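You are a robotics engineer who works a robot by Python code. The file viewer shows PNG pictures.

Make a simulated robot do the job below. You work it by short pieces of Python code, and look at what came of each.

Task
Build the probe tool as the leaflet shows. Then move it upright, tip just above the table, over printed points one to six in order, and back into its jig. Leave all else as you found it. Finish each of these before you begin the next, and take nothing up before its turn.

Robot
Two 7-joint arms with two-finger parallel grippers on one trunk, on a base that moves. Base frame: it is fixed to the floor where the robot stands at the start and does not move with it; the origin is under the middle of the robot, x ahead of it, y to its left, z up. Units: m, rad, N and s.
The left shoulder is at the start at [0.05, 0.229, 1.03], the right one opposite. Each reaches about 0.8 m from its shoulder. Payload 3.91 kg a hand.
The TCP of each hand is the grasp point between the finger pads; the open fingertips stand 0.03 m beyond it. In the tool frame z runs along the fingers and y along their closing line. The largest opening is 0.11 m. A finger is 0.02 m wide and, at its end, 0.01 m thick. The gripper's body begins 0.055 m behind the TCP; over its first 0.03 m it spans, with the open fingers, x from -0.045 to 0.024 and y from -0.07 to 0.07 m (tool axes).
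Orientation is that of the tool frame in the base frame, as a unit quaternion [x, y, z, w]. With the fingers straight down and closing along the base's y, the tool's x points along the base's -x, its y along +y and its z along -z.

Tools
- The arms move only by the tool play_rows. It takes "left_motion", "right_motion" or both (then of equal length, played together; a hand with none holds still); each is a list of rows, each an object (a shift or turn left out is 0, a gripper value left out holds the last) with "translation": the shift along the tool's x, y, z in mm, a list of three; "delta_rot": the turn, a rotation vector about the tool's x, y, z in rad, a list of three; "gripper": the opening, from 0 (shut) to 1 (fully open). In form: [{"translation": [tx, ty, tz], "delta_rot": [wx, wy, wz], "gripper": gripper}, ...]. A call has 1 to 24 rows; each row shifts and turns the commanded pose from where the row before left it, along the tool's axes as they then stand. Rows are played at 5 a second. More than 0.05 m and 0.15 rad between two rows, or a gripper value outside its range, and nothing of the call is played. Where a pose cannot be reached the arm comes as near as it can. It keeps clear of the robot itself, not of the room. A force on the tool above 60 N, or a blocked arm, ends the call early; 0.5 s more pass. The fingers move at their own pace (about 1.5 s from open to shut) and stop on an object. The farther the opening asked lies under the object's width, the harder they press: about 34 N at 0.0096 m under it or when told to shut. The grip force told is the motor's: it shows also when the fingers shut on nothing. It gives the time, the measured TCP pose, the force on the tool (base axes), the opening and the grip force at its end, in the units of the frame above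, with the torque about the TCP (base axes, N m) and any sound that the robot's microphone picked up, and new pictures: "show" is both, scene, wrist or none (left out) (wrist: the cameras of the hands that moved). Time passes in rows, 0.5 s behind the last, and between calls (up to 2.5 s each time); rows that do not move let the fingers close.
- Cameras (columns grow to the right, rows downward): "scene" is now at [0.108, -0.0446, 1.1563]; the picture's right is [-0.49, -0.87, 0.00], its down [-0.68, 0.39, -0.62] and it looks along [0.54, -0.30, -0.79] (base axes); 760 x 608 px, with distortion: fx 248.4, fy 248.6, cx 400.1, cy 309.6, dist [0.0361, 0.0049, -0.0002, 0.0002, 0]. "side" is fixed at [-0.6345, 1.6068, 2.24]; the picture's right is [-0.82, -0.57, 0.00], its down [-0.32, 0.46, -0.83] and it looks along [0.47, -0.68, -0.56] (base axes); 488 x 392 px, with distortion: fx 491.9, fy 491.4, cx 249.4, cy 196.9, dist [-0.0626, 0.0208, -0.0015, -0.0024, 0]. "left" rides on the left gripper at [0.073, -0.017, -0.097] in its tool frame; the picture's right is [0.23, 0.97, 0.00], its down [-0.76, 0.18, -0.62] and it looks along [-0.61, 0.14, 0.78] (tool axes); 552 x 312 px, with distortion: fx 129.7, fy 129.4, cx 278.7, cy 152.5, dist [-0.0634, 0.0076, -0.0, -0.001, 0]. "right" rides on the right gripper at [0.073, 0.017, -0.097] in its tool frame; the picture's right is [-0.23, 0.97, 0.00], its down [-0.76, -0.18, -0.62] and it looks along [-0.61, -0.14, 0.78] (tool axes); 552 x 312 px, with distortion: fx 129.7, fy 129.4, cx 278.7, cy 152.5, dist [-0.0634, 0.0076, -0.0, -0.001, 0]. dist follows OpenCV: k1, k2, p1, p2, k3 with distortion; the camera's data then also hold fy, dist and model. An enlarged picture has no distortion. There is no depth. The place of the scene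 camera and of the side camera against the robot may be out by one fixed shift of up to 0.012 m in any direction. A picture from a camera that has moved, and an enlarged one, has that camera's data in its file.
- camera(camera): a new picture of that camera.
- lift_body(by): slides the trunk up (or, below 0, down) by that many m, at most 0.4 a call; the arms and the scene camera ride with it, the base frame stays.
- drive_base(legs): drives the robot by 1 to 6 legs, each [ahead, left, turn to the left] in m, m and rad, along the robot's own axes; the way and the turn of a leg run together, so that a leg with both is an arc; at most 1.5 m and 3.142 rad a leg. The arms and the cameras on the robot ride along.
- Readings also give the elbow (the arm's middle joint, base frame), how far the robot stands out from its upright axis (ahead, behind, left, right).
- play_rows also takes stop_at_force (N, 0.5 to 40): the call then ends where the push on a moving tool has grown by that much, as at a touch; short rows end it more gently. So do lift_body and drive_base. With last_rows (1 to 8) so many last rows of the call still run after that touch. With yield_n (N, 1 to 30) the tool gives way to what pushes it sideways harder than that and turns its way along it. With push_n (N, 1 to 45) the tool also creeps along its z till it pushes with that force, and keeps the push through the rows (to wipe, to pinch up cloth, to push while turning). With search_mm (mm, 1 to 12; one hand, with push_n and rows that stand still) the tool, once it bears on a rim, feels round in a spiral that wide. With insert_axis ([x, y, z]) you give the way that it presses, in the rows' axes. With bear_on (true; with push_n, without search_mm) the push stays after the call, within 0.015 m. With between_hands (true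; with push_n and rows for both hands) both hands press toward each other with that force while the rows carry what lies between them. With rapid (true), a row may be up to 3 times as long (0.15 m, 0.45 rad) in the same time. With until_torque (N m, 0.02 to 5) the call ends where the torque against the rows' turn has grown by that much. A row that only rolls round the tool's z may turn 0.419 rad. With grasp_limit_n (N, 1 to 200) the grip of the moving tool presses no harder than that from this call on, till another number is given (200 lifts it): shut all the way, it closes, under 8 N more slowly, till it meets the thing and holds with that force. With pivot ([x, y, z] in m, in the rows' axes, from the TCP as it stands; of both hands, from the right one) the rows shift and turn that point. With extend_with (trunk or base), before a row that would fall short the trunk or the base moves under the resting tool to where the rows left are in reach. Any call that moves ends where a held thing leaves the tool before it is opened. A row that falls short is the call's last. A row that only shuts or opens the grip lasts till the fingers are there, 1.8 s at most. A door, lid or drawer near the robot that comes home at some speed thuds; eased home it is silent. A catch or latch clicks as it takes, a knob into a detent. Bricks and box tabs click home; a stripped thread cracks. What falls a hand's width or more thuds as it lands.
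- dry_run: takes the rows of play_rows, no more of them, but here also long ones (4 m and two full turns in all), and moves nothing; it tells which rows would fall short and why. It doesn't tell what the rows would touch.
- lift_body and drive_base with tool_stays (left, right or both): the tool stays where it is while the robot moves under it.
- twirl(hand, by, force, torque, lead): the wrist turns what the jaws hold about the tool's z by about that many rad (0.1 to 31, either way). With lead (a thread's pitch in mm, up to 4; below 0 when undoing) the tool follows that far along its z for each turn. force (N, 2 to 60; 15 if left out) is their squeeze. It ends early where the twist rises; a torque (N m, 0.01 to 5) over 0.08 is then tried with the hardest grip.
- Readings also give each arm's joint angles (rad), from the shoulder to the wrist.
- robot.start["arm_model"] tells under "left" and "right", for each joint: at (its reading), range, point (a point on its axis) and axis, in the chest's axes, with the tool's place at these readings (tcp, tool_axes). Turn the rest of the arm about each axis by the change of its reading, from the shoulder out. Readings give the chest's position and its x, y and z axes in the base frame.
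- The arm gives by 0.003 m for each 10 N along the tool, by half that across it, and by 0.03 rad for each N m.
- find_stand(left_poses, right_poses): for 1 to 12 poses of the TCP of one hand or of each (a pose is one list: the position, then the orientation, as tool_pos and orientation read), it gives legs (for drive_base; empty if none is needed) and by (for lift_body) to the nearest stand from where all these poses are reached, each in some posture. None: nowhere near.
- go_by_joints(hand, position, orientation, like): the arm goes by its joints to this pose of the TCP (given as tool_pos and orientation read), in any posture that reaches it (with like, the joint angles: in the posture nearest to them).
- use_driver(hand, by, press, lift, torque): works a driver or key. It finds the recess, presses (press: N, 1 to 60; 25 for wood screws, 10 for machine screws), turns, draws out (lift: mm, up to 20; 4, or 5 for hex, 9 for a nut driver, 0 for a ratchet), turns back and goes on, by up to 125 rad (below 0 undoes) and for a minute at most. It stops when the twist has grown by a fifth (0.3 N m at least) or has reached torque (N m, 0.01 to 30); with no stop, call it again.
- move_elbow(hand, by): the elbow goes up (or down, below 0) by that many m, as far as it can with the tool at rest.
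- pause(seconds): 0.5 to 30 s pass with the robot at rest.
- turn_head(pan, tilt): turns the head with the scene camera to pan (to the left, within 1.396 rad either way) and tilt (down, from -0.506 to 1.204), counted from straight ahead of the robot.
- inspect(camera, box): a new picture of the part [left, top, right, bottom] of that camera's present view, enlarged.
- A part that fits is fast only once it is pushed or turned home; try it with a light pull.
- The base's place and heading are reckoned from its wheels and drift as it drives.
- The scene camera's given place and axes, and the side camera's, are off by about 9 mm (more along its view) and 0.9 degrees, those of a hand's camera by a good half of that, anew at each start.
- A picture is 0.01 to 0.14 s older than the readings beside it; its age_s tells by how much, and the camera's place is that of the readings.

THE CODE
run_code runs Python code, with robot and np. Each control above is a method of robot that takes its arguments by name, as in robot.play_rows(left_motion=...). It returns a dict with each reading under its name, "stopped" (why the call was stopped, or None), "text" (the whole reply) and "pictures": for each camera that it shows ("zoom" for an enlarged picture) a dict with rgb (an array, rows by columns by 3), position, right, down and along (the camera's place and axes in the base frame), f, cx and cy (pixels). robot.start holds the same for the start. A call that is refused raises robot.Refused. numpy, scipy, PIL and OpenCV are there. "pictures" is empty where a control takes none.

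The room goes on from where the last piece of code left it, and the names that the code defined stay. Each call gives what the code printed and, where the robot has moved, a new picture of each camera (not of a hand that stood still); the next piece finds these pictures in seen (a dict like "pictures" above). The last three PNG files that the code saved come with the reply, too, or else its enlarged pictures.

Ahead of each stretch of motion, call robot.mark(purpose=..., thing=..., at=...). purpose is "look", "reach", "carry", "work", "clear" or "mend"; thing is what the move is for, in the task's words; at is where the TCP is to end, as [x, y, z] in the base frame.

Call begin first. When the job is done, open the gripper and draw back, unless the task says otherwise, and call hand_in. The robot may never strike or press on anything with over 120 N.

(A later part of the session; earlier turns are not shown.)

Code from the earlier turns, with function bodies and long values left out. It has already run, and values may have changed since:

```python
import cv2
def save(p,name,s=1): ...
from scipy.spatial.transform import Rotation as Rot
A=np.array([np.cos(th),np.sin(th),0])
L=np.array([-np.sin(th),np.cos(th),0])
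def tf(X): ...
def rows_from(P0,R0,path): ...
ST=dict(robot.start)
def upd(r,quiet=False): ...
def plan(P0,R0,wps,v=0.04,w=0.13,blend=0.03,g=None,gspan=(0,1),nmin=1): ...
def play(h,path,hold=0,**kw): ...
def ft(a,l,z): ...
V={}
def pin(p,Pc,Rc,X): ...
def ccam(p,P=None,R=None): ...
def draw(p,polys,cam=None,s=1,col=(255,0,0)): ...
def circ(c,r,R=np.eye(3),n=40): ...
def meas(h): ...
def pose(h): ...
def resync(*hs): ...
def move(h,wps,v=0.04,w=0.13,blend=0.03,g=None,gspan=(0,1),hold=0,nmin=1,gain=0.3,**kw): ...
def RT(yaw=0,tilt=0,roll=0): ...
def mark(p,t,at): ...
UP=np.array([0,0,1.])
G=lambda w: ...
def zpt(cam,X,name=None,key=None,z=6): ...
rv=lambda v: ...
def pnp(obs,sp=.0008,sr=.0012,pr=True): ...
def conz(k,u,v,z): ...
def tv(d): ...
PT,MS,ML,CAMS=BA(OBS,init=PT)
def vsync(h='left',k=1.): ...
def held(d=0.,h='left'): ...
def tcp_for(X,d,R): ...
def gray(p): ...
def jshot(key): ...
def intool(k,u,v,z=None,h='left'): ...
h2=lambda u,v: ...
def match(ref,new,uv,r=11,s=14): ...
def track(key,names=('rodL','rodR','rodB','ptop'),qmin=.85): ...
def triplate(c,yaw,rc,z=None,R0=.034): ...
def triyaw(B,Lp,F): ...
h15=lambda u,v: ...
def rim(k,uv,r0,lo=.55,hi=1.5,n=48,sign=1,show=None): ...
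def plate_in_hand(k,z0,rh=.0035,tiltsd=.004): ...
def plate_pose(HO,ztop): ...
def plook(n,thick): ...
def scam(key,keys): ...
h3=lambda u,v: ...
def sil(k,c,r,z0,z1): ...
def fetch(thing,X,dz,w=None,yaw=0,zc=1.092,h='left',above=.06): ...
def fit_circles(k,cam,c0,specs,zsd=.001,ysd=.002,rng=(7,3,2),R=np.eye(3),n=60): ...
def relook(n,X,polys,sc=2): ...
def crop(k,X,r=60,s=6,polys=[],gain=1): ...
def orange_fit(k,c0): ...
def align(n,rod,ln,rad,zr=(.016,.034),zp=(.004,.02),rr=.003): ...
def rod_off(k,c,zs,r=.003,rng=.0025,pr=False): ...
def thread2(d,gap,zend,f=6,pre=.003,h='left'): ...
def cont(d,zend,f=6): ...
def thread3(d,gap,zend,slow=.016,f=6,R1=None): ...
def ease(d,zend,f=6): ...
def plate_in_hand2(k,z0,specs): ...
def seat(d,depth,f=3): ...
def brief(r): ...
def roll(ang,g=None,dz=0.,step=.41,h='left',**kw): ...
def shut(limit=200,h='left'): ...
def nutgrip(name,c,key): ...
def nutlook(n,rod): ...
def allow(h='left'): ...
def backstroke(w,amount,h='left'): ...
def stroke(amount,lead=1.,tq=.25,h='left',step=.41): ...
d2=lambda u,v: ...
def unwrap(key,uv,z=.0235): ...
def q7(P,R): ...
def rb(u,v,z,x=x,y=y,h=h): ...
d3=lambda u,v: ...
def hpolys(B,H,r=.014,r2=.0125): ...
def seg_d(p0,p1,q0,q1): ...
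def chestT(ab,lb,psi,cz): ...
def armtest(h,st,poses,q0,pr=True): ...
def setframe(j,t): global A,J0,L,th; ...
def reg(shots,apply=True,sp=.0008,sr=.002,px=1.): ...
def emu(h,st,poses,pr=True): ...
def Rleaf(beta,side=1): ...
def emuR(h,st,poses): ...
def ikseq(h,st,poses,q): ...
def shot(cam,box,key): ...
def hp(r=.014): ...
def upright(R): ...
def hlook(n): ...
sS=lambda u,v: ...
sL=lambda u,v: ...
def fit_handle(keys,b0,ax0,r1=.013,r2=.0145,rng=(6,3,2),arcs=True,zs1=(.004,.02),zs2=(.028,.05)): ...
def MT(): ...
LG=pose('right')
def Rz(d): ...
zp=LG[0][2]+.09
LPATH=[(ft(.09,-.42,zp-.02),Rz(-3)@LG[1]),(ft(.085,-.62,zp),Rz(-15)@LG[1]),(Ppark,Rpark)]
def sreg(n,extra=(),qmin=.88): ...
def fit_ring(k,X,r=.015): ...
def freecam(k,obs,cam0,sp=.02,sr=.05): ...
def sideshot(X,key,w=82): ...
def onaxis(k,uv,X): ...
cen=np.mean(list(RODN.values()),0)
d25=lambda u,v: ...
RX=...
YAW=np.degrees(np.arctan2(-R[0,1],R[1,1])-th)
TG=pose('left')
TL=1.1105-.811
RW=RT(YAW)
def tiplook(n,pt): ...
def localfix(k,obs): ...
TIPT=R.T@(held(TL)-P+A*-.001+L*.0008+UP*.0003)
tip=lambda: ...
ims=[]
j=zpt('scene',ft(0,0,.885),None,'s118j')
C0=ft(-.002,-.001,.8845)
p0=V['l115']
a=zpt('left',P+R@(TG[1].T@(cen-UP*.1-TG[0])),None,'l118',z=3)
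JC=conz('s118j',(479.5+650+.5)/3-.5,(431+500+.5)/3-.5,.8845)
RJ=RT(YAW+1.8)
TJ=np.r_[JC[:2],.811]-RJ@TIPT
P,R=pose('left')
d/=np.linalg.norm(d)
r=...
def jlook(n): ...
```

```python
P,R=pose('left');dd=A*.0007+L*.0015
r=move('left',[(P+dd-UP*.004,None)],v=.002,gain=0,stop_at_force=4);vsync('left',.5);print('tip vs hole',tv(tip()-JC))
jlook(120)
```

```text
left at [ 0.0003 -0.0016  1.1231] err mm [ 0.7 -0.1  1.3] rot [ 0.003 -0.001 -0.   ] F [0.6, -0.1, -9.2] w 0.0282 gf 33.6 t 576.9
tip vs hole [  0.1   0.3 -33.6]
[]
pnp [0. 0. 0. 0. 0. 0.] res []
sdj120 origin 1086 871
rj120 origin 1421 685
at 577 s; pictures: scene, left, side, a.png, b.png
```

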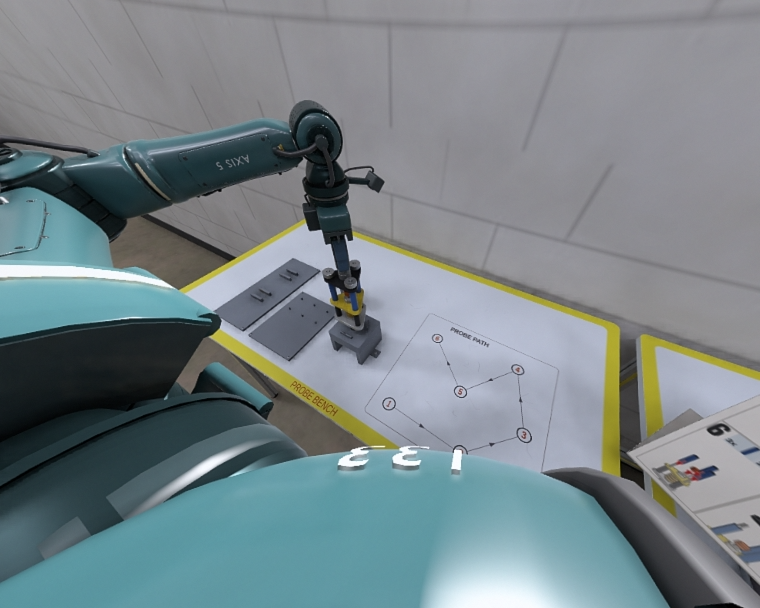

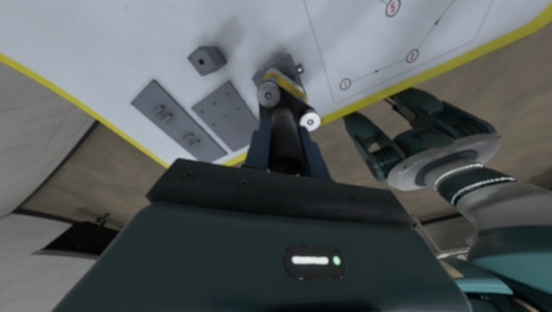

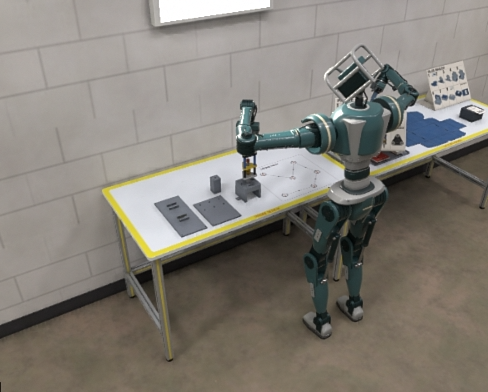

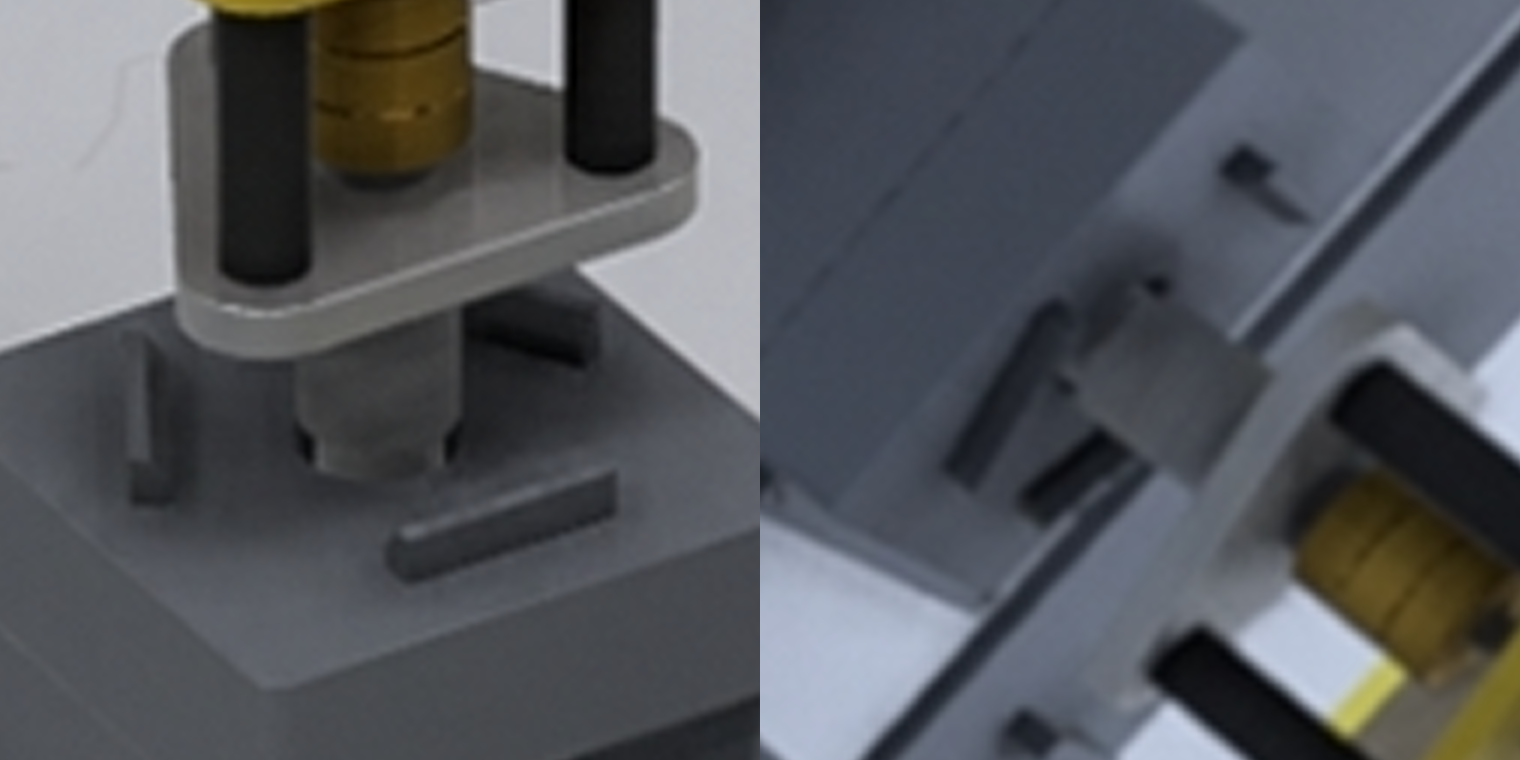

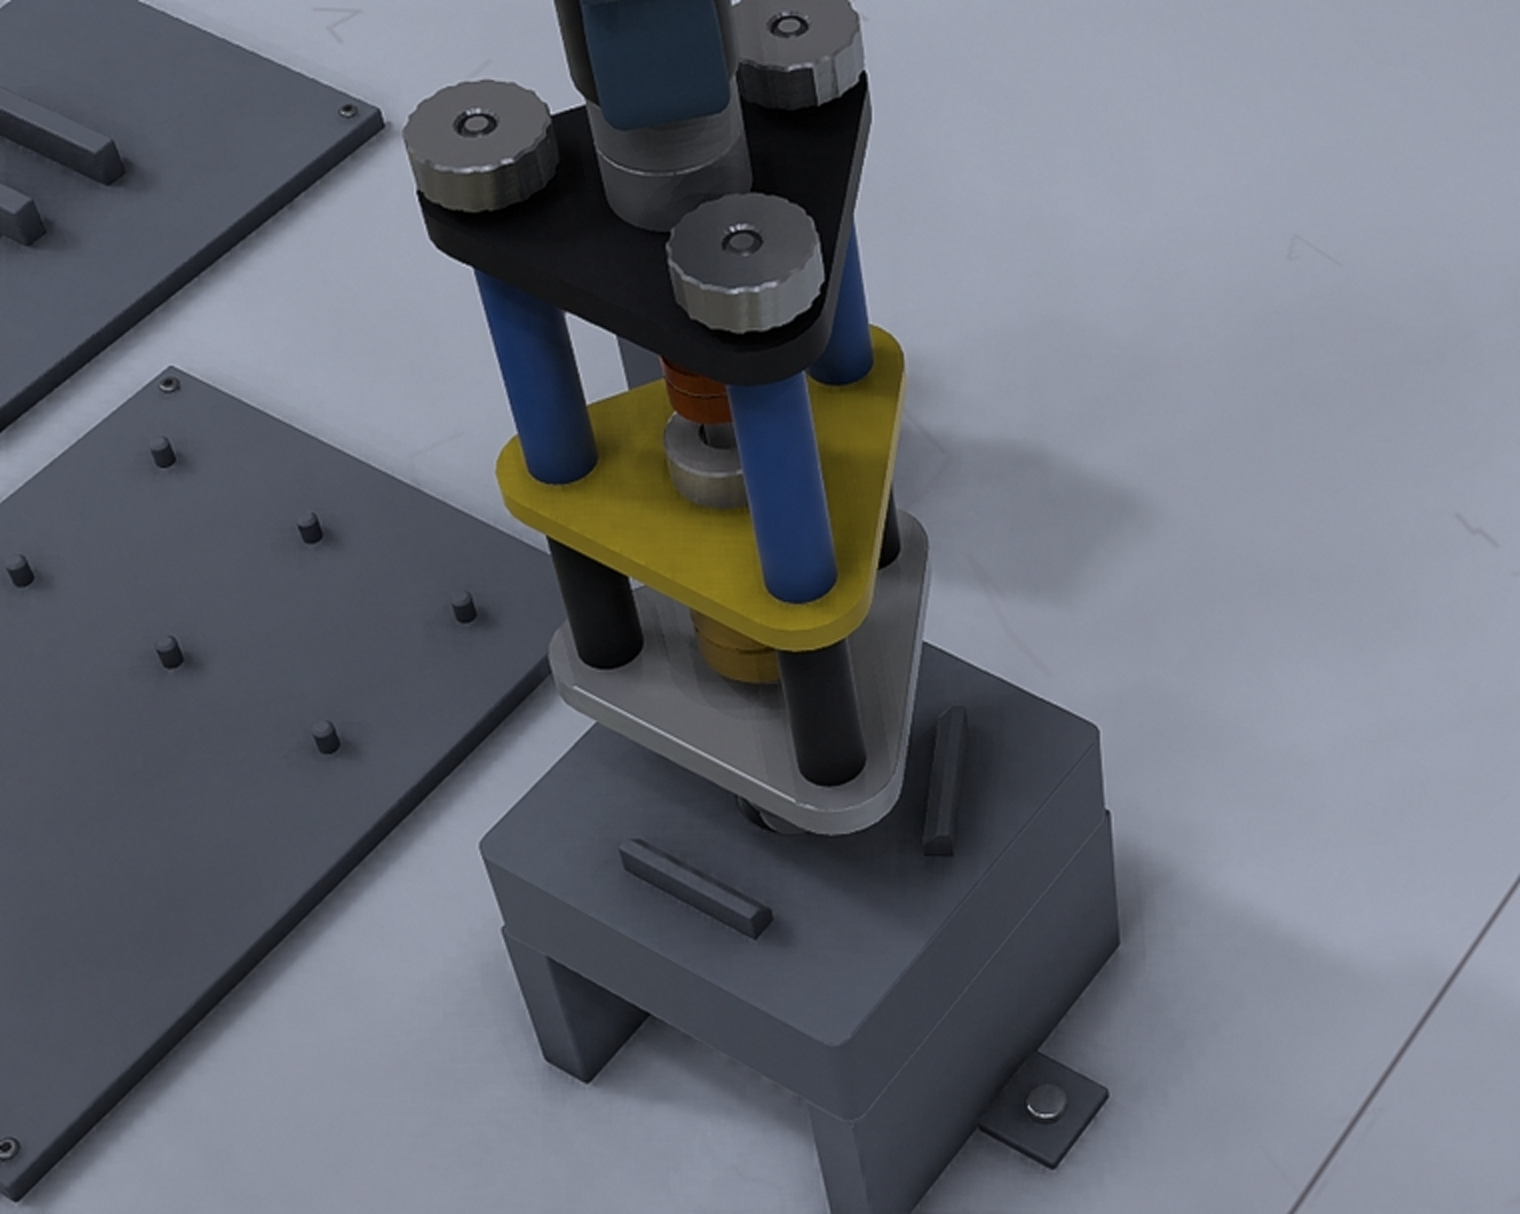

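```python
P,R=pose('left')
r=move('left',[(np.r_[P[:2],1.0800],None)],v=.005,gain=0,stop_at_force=7);vsync('left',.8)
print('z',pose('left')[0][2],'grasp z',TG[0][2],ST['left_wrist_torque'])
jlook(121)
```

```text
STOPPED: stopped in row 4 (left hand): the force on the tool changed by as much as was asked; the commanded pose now lies on the row's line, as far along as the tool got
left at [ 0.0005 -0.0019  1.118 ] err mm [ 0.7 -0.2 38. ] rot [ 0.003 -0.001 -0.001] F [-0.2, -0.6, -8.5] w 0.0282 gf 34.1 t 578.3
z 1.11778115052176 grasp z 1.0827701503251046 [0.02, -0.07, -0.02]
[]
pnp [0. 0. 0. 0. 0. 0.] res []
sdj121 origin 1086 871
rj121 origin 1420 687
at 578 s; pictures: scene, left, side, a.png, b.png
```

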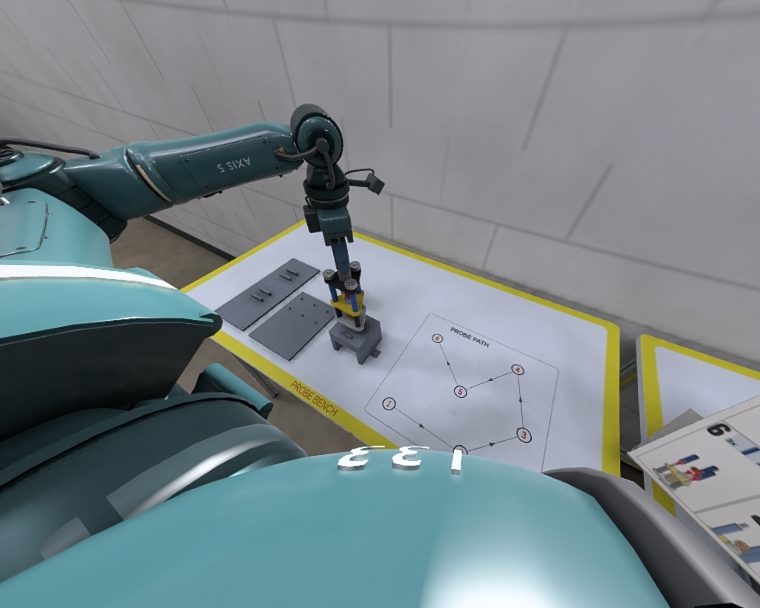

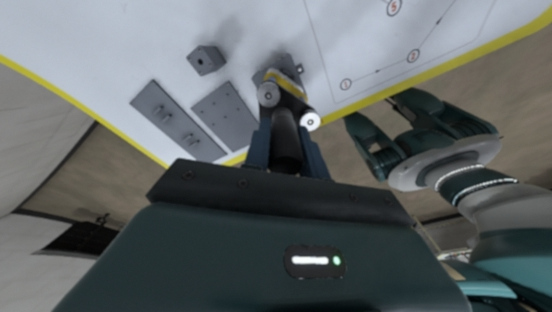

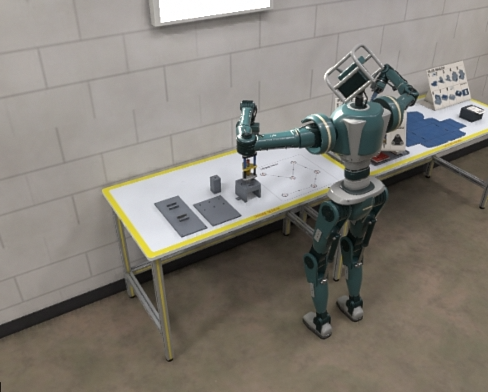

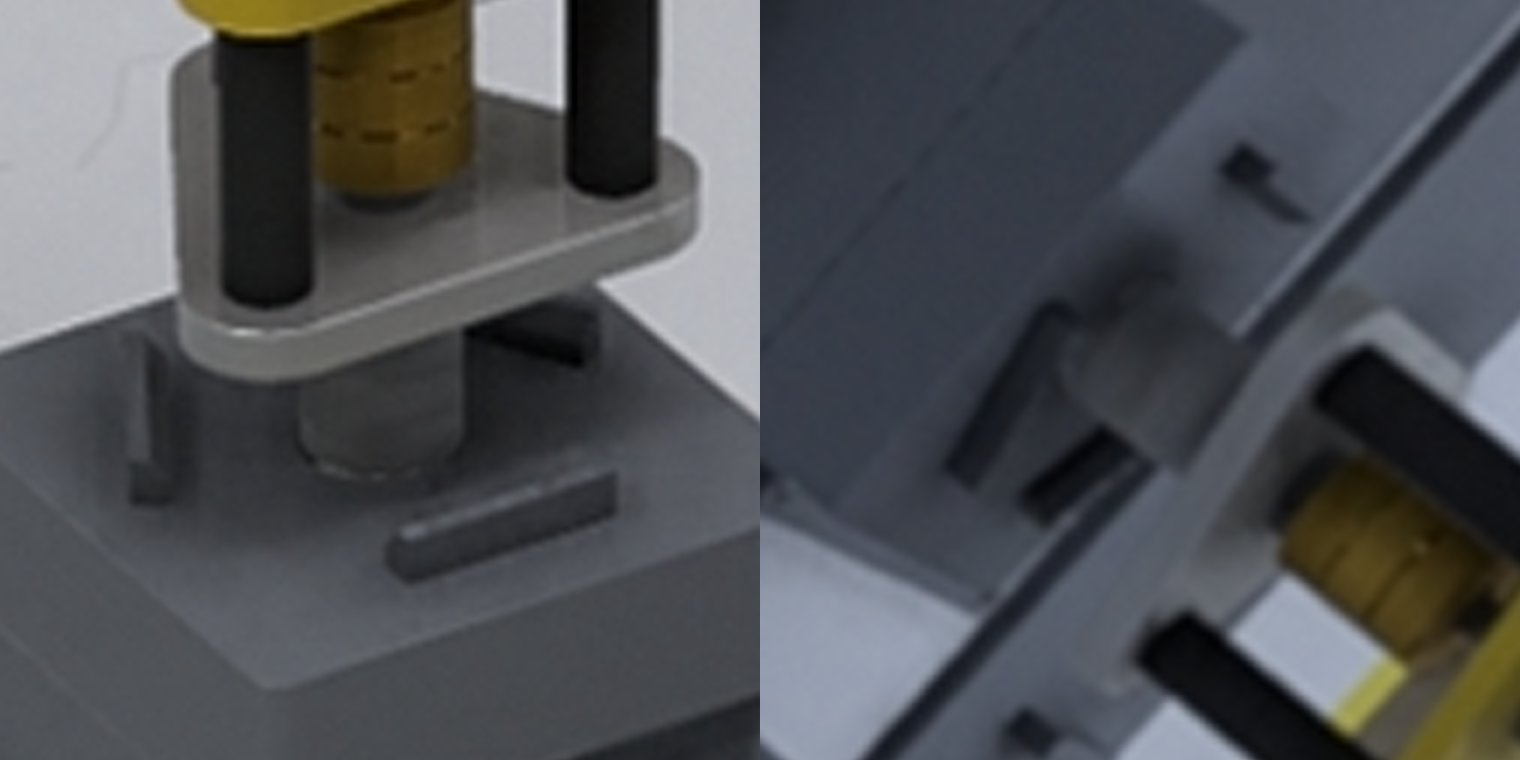

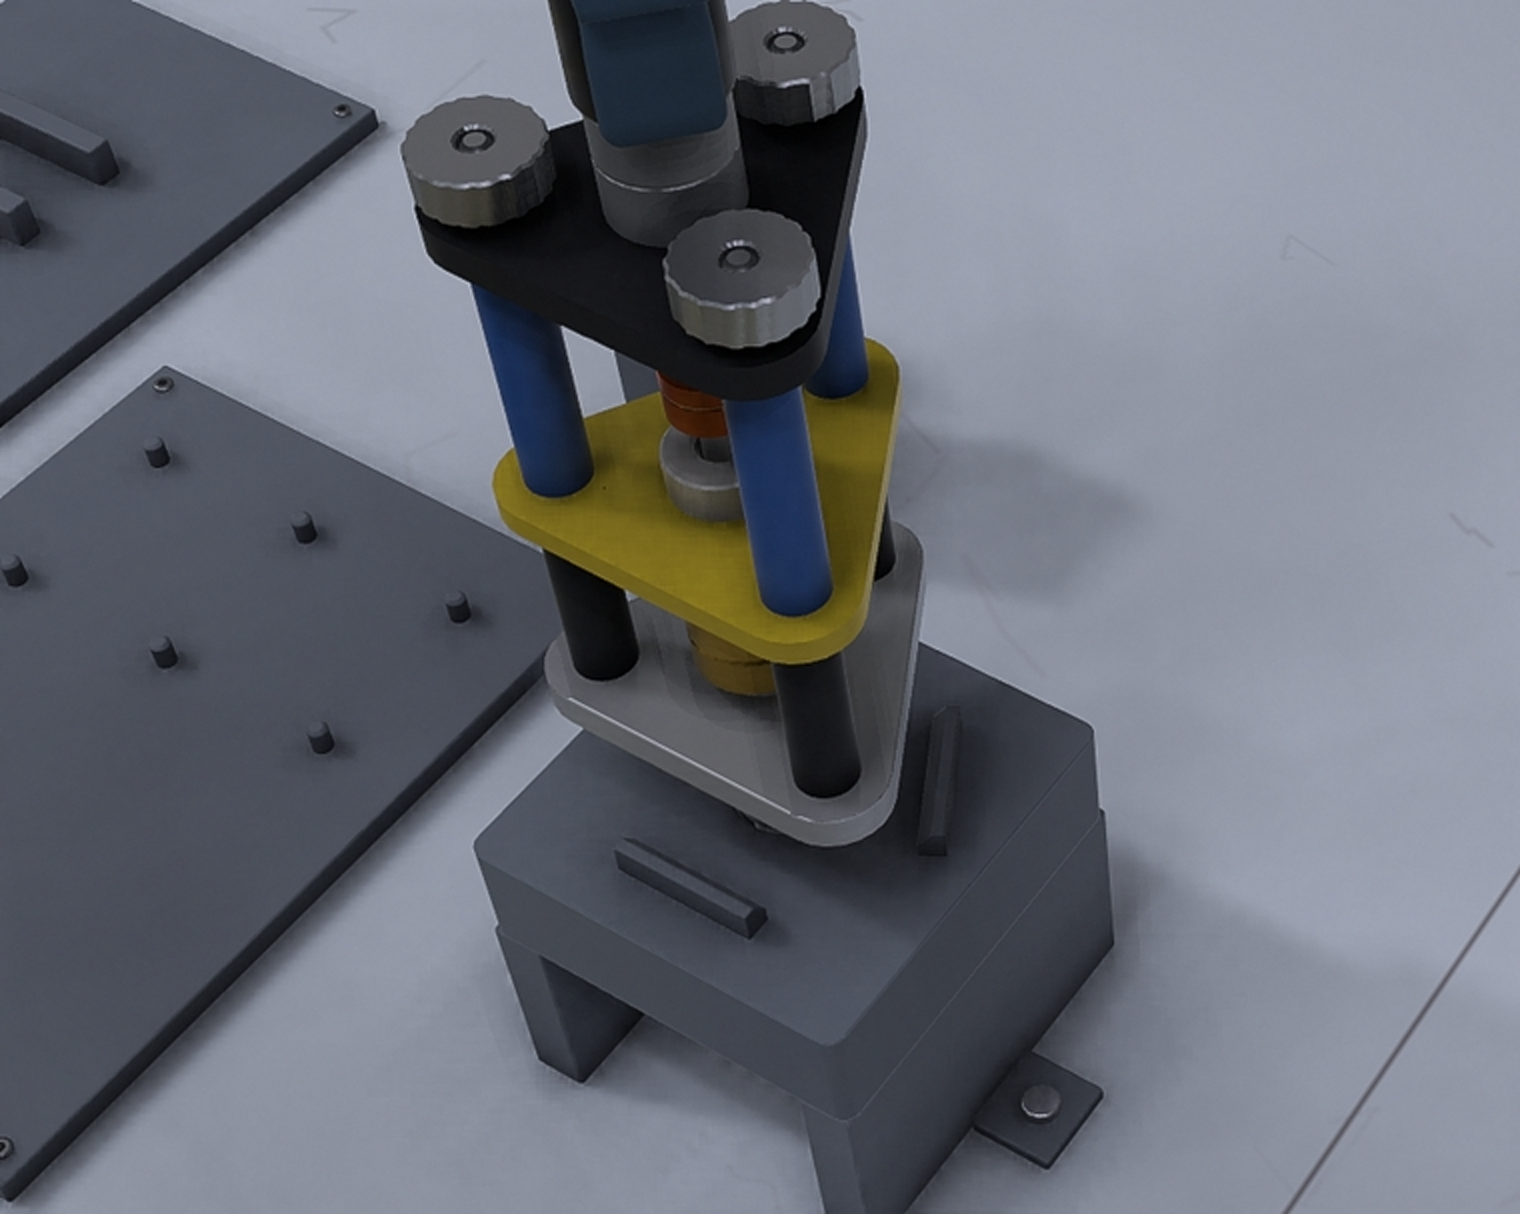

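```python
pnp({'sj121':{'boltR':d2(1040,1101),'t2BL':d2(163,383),'t1BR':d2(342,110)}},sp=.001,sr=.002)
pnp({'s114a':{'boltR':d2(1023,1073),'t2BL':d2(134,352),'t1BR':d2(318,78)}},sp=.001,sr=.002)
dz=.0345
for key,z0,yaw in(('s114a',0,-1.94),('sj121',dz,-.14)):
    o=[]
    for nm,a in(('L',120),('R',-120)):
        c=JC+.034*(A*np.cos(np.radians(a+yaw))+L*np.sin(np.radians(a+yaw)))
        off,n=rod_off(key,c,[.8925+z0+x for x in(.002,.004,.006,.008)],r=.007,rng=.003,pr=True);o.append(off*1000)
    print(key,np.round(o,2),'n',tv(n)/1000)
top={k:conz('sj121',*d2(*uv),1.0327+dz) for k,uv in dict(rodB=(785,41),rodL=(474,139),rodR=(738,257)).items()}
c=np.mean(list(top.values()),0);print('top centre vs hole',tv(c-JC),'yaw',np.mean([np.degrees((np.arctan2((v-c)@L,(v-c)@A)-np.radians(a)+np.pi)%(2*np.pi)-np.pi) for v,a in zip(top.values(),(0,120,-120))]))
Rs=CAMS['sdj121'][1];print('side right',tv(Rs[:,0])/1000)
```

```text
pnp [ 0.4 -0.3  0.1 -1.8 -0.3  1. ] res [ 0.3 -0.6 -0.6  0.6  0.4 -0. ]
pnp [ 0.5 -0.4  0.1 -2.  -0.3  1.4] res [ 0.4 -0.6 -0.4  0.3  0.1  0.3]
   width 13.65
   width 13.7
s114a [-0.63  0.05] n [-0.711   0.7032  0.    ]
   width 13.7
   width 13.7
sj121 [-1.25 -0.75] n [-0.7089  0.7053  0.    ]
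top centre vs hole [  2.8   1.1 182.7] yaw 0.04726761189551206
side right [-0.5304 -0.8477  0.0016]
at 578 s; pictures: none, as the robot has not moved
```

```python
P,R=pose('left');Q=rv(L*-.005);piv=JC.copy()
P2=piv+Q@(P-piv)+A*-.0003+L*.0008;R2=Q@R
r=move('left',[(P2+UP*.001,R2),(np.r_[P2[:2],1.0800],None)],v=.004,blend=.0003,gain=0,stop_at_force=7,nmin=12) if False else None
path=[(P2+UP*.0008,R2,None),(P2+UP*.0004,R2,None)]+plan(P2+UP*.0004,R2,[(np.r_[P2[:2],1.0800],None)],v=.005)
r=play('left',path,0,stop_at_force=7);resync('left');vsync('left',.8)
print('pos',tf(pose('left')[0]),'grasp z',TG[0][2],ST['left_force'],ST['left_wrist_torque'])
jlook(122)
```

```text
pos [-0.0009 -0.0015  1.0835] grasp z 1.0827701503251046 [-1.1, 0.7, -4.3] [0.01, -0.1, 0.01]
[]
pnp [0. 0. 0. 0. 0. 0.] res []
sdj122 origin 1086 871
rj122 origin 1420 685
at 581 s; pictures: scene, left, side, a.png, b.png
```

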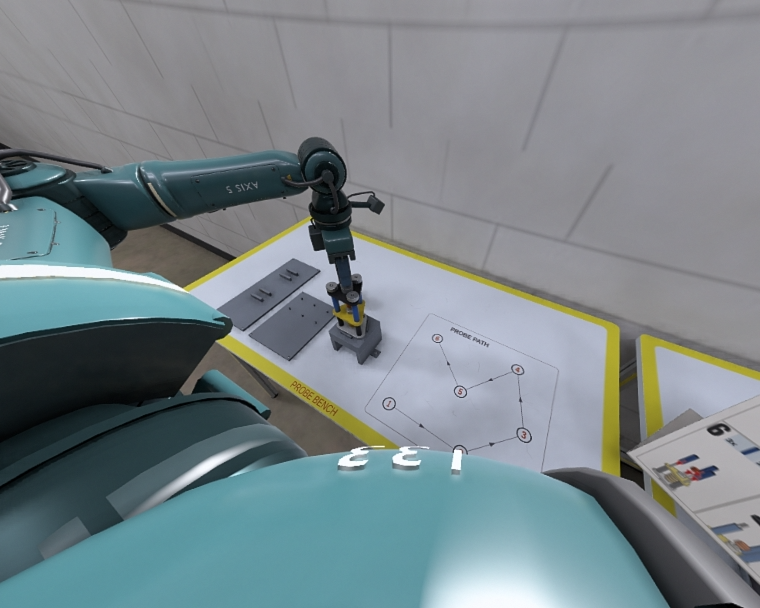

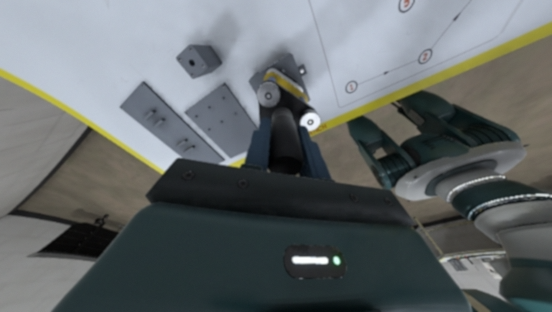

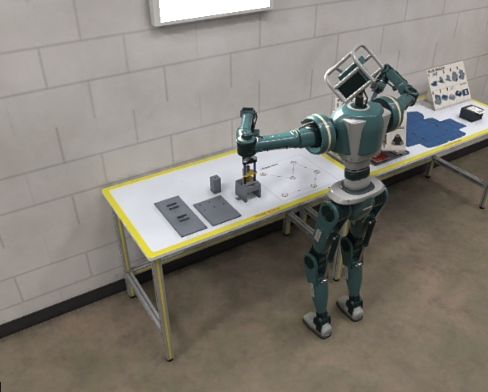

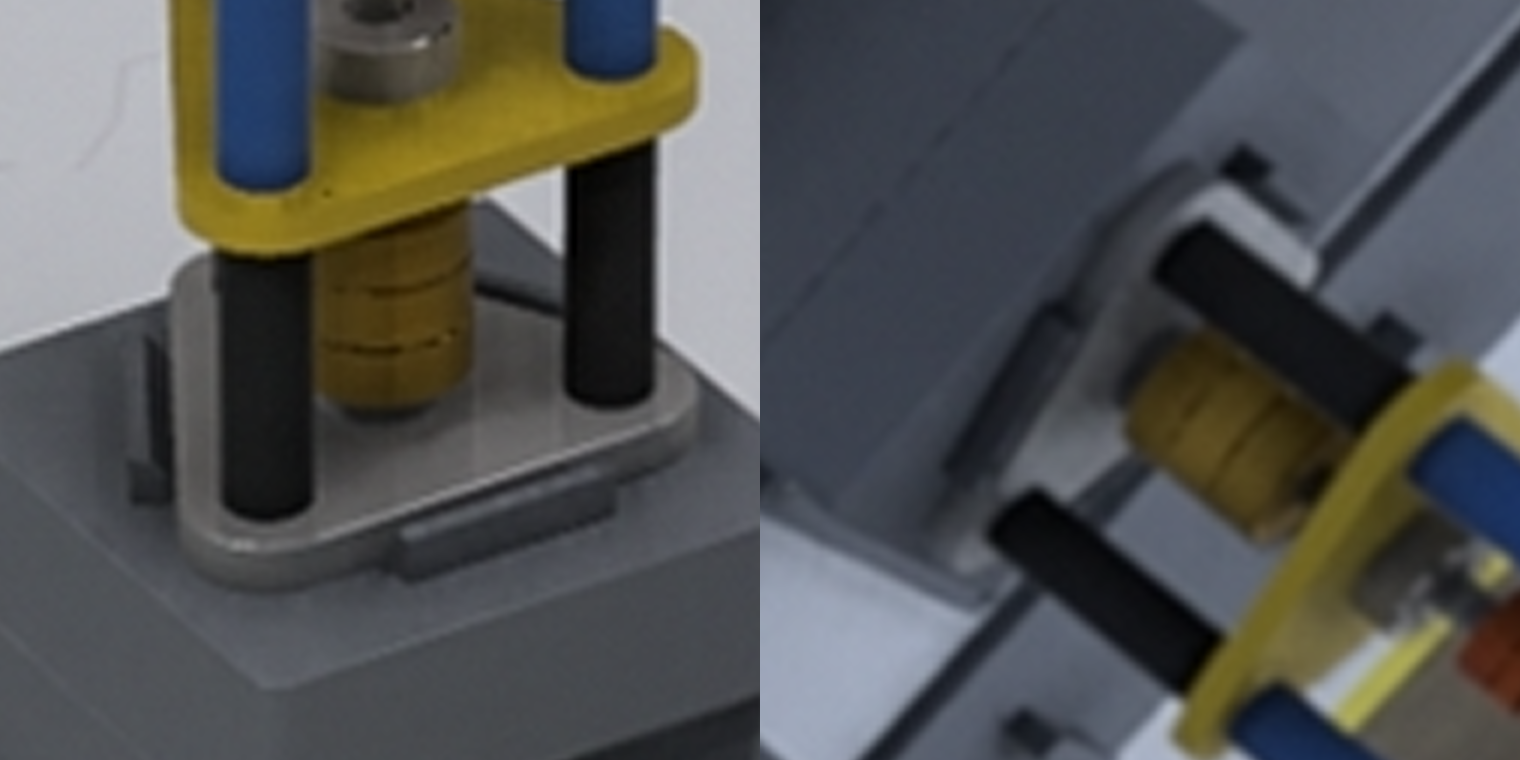

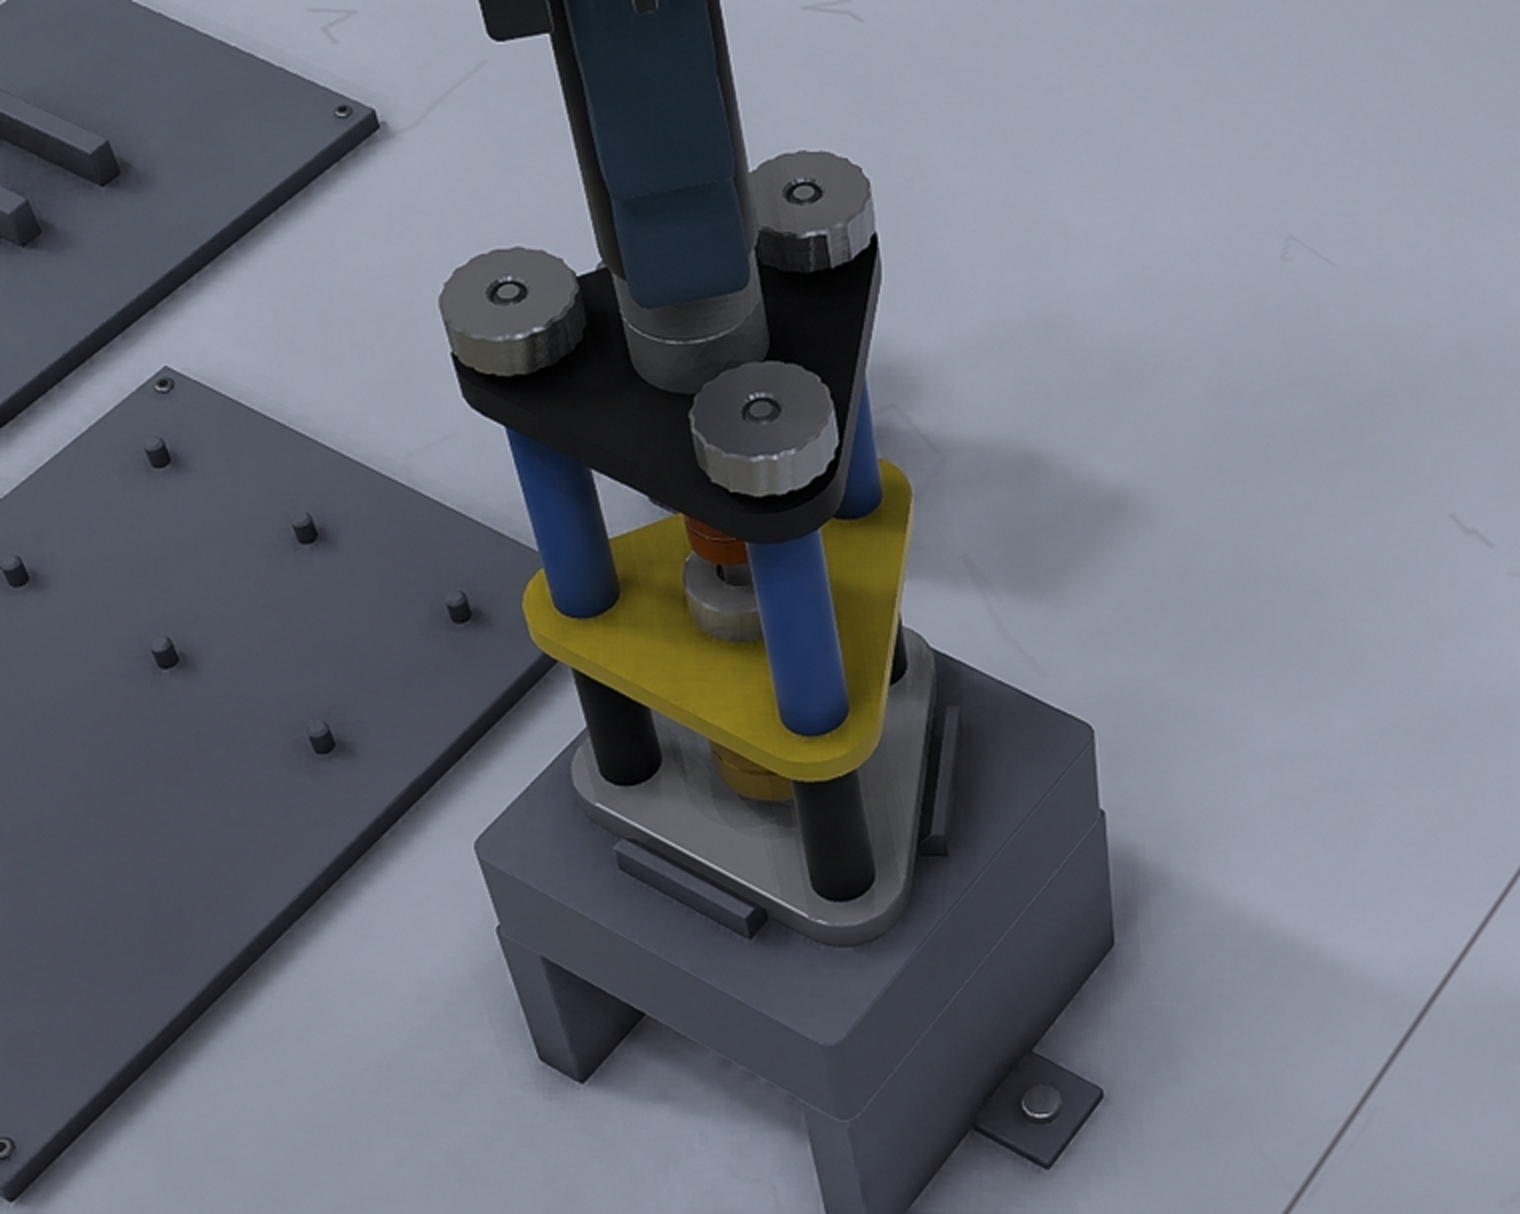

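```python
r=upd(robot.play_rows(left_motion=[{'translation':[0,0,1.2]},{'translation':[0,0,0]}]));print(ST['left_force']);resync('left')
P,R=pose('left');REST=ft(-.07,.13,1.17)
mark('clear','probe tool',REST)
path=[(P,R,G(.055)),(P,R,None)]+plan(P,R,[(P+UP*.09,None),(REST,RT(110))],blend=.02)
print(robot.dry_run(left_motion=rows_from(P,R,path))['text'])
r=play('left',path);resync('left');assert not r['stopped'];print(tf(pose('left')[0]),ST['left_force'],ST['left_grip_width'],[l for l in r['text'].split('\n') if 'heard' in l or 'sound' in l])
s=zpt('scene',JC+UP*.11,None,'s123',z=4.5);save(cv2.resize(s['rgb'],None,fx=2,fy=2),'a.png')
a=zpt('left',JC+UP*.13,None,'l123',z=4);save(cv2.resize(a['rgb'],None,fx=2.5,fy=2.5),'b.png')
print(tf(meas('right')[0]),ST['right_force'],ST['right_grip_width'],ST['chest position'])
```

```text
[-1.0, 0.8, -0.8]
every row is in reach
[-0.0706  0.1311  1.1654] [0.0, -0.6, 0.0] 0.0551 []
[ 0.0249 -0.8701  1.1477] [-0.1, 0.1, -2.6] 0.0028 [0.076, -0.3607, 1.2699]
at 586 s; pictures: scene, left, side, a.png, b.png
```

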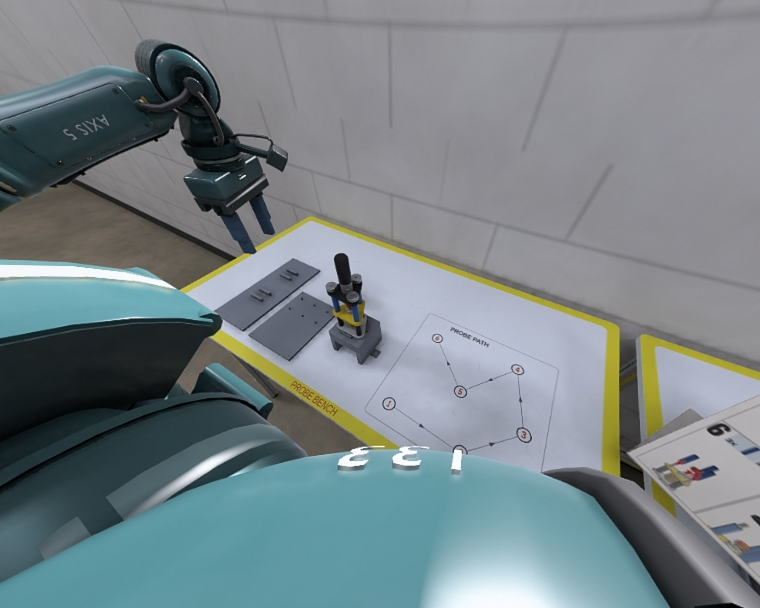

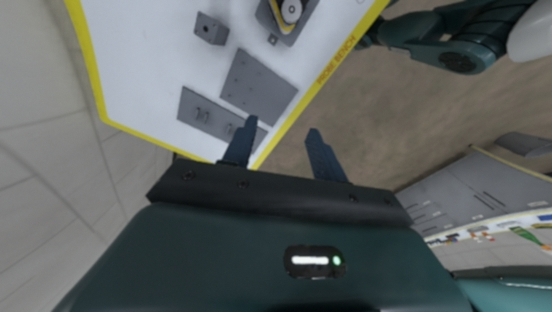

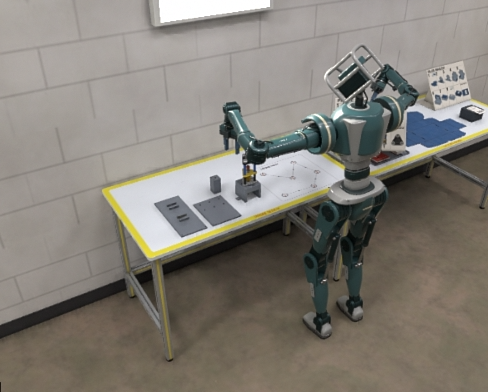

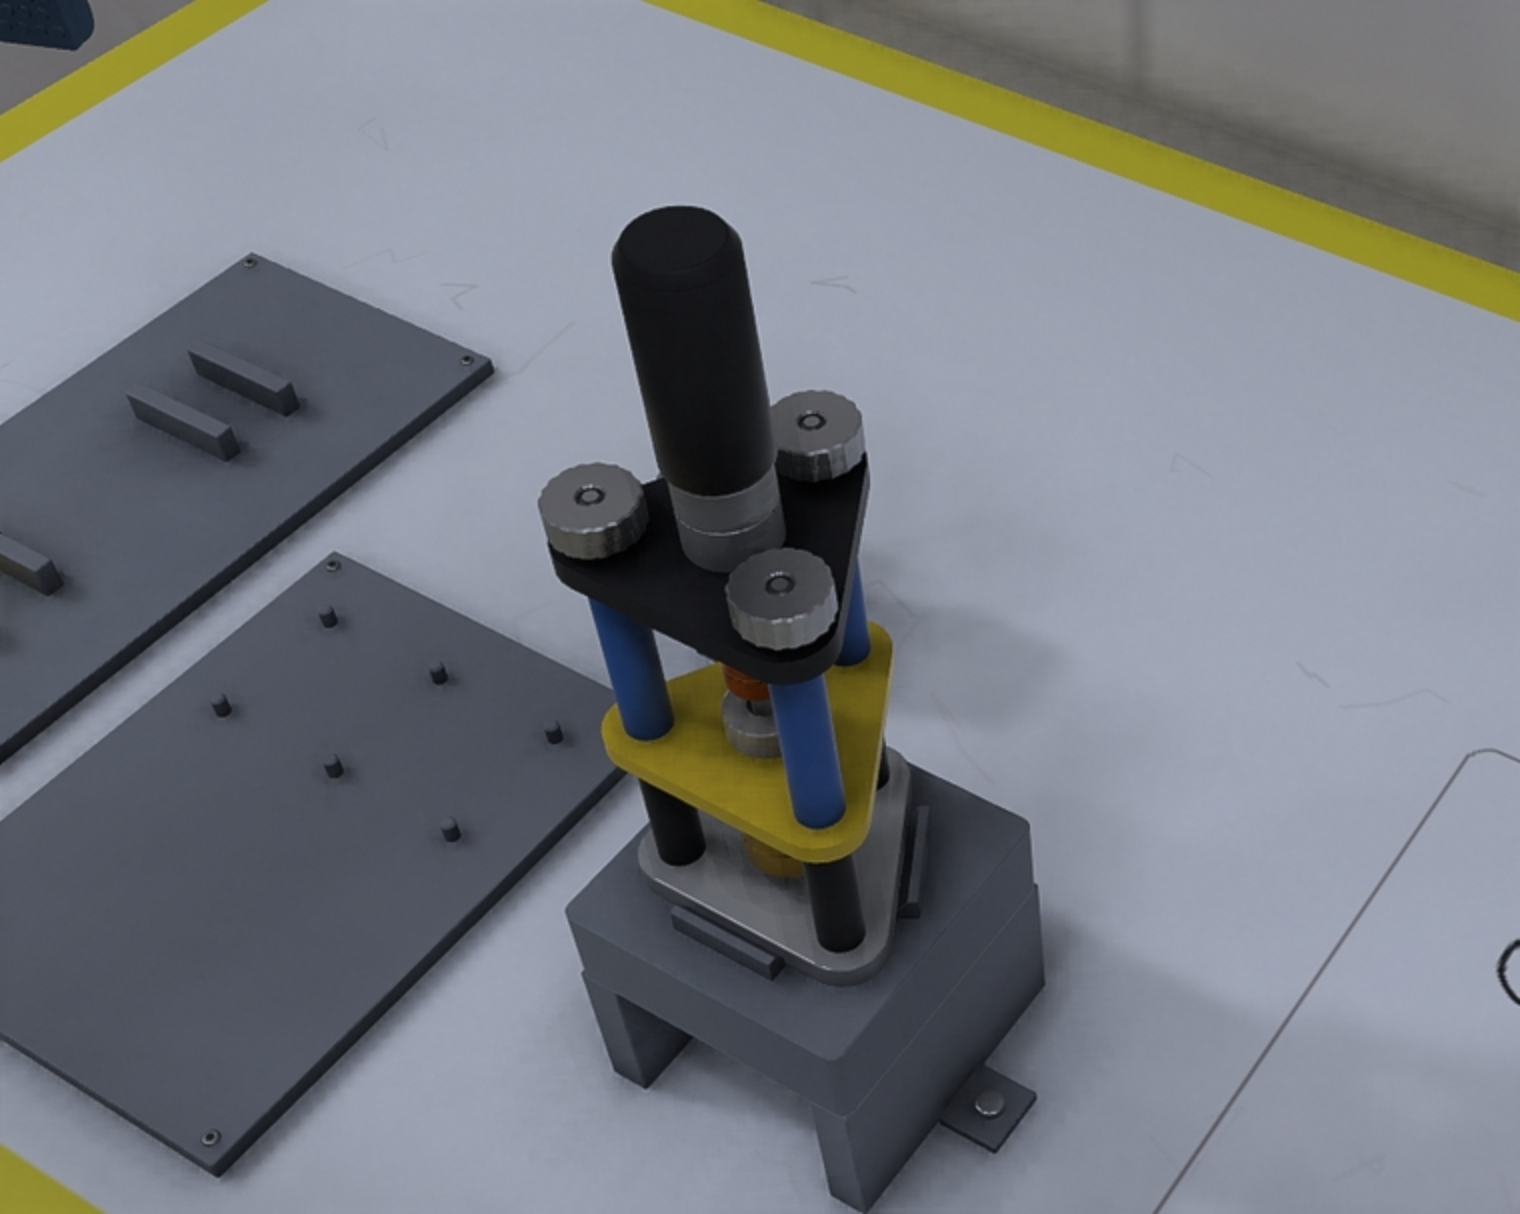

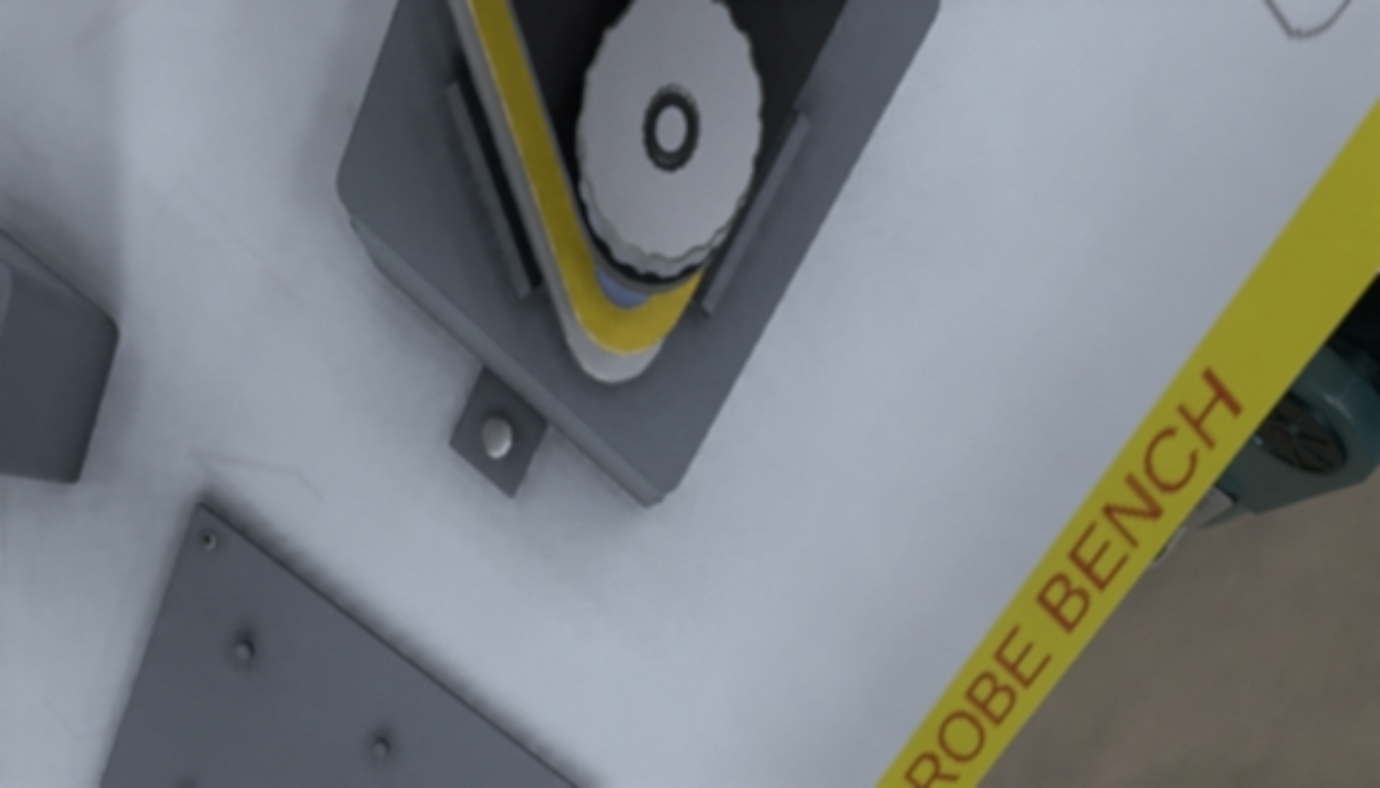

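```python
mark('carry','leaflet',LG[0])
vsync('right',.8);P,R=pose('right')
wps=[LPATH[1],(ft(.093,-.41,zp-.025),LPATH[0][1]),(LG[0]+UP*.025,LG[1]),(LG[0]+UP*.008,None)]
path=plan(P,R,wps,v=.032,blend=.05);print(len(path),robot.dry_run(right_motion=rows_from(P,R,path)[:24])['text'])
r=move('right',wps,v=.032,blend=.05,gain=0);assert not r['stopped'];vsync('right',.8)
print('off',tv(pose('right')[0]-LG[0]),Rot.from_matrix(pose('right')[1]@LG[1].T).as_rotvec().round(3))
r=move('right',[(LG[0]-UP*.002,LG[1])],v=.003,stop_at_force=3.5,gain=0);vsync('right',.8)
print('off',tv(pose('right')[0]-LG[0]),ST['right_wrist_torque'])
a=shot('scene',[370,240,680,488],'s124');save(draw(a,[[PT['leafTL'],PT['leafTR'],PT['leafBR'],PT['leafBL'],PT['leafTL']]],s=2),'a.png')
```

```text
20 every row is in reach
right at [ 0.097  -0.3402  1.065 ] err mm [ 1.2 -0.2  1.1] rot [-0.    -0.004 -0.005] F [-0.2, -0.3, -2.7] w 0.0028 gf 34.1 t 590.3
off [ 1.  -0.6  8.7] [-0.    -0.003 -0.003]
STOPPED: stopped in row 6 (right hand): the force on the tool changed by as much as was asked; the commanded pose now lies on the row's line, as far along as the tool got
right at [ 0.0948 -0.3401  1.0569] err mm [-0.9 -0.1  3. ] rot [0.002 0.003 0.004] F [-0.3, -0.1, -2.3] w 0.0028 gf 33.9 t 592.0
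off [-0.6 -0.2  0.9] [0.03, -0.12, -0.01]
at 592 s; pictures: scene, right, side, a.png
```

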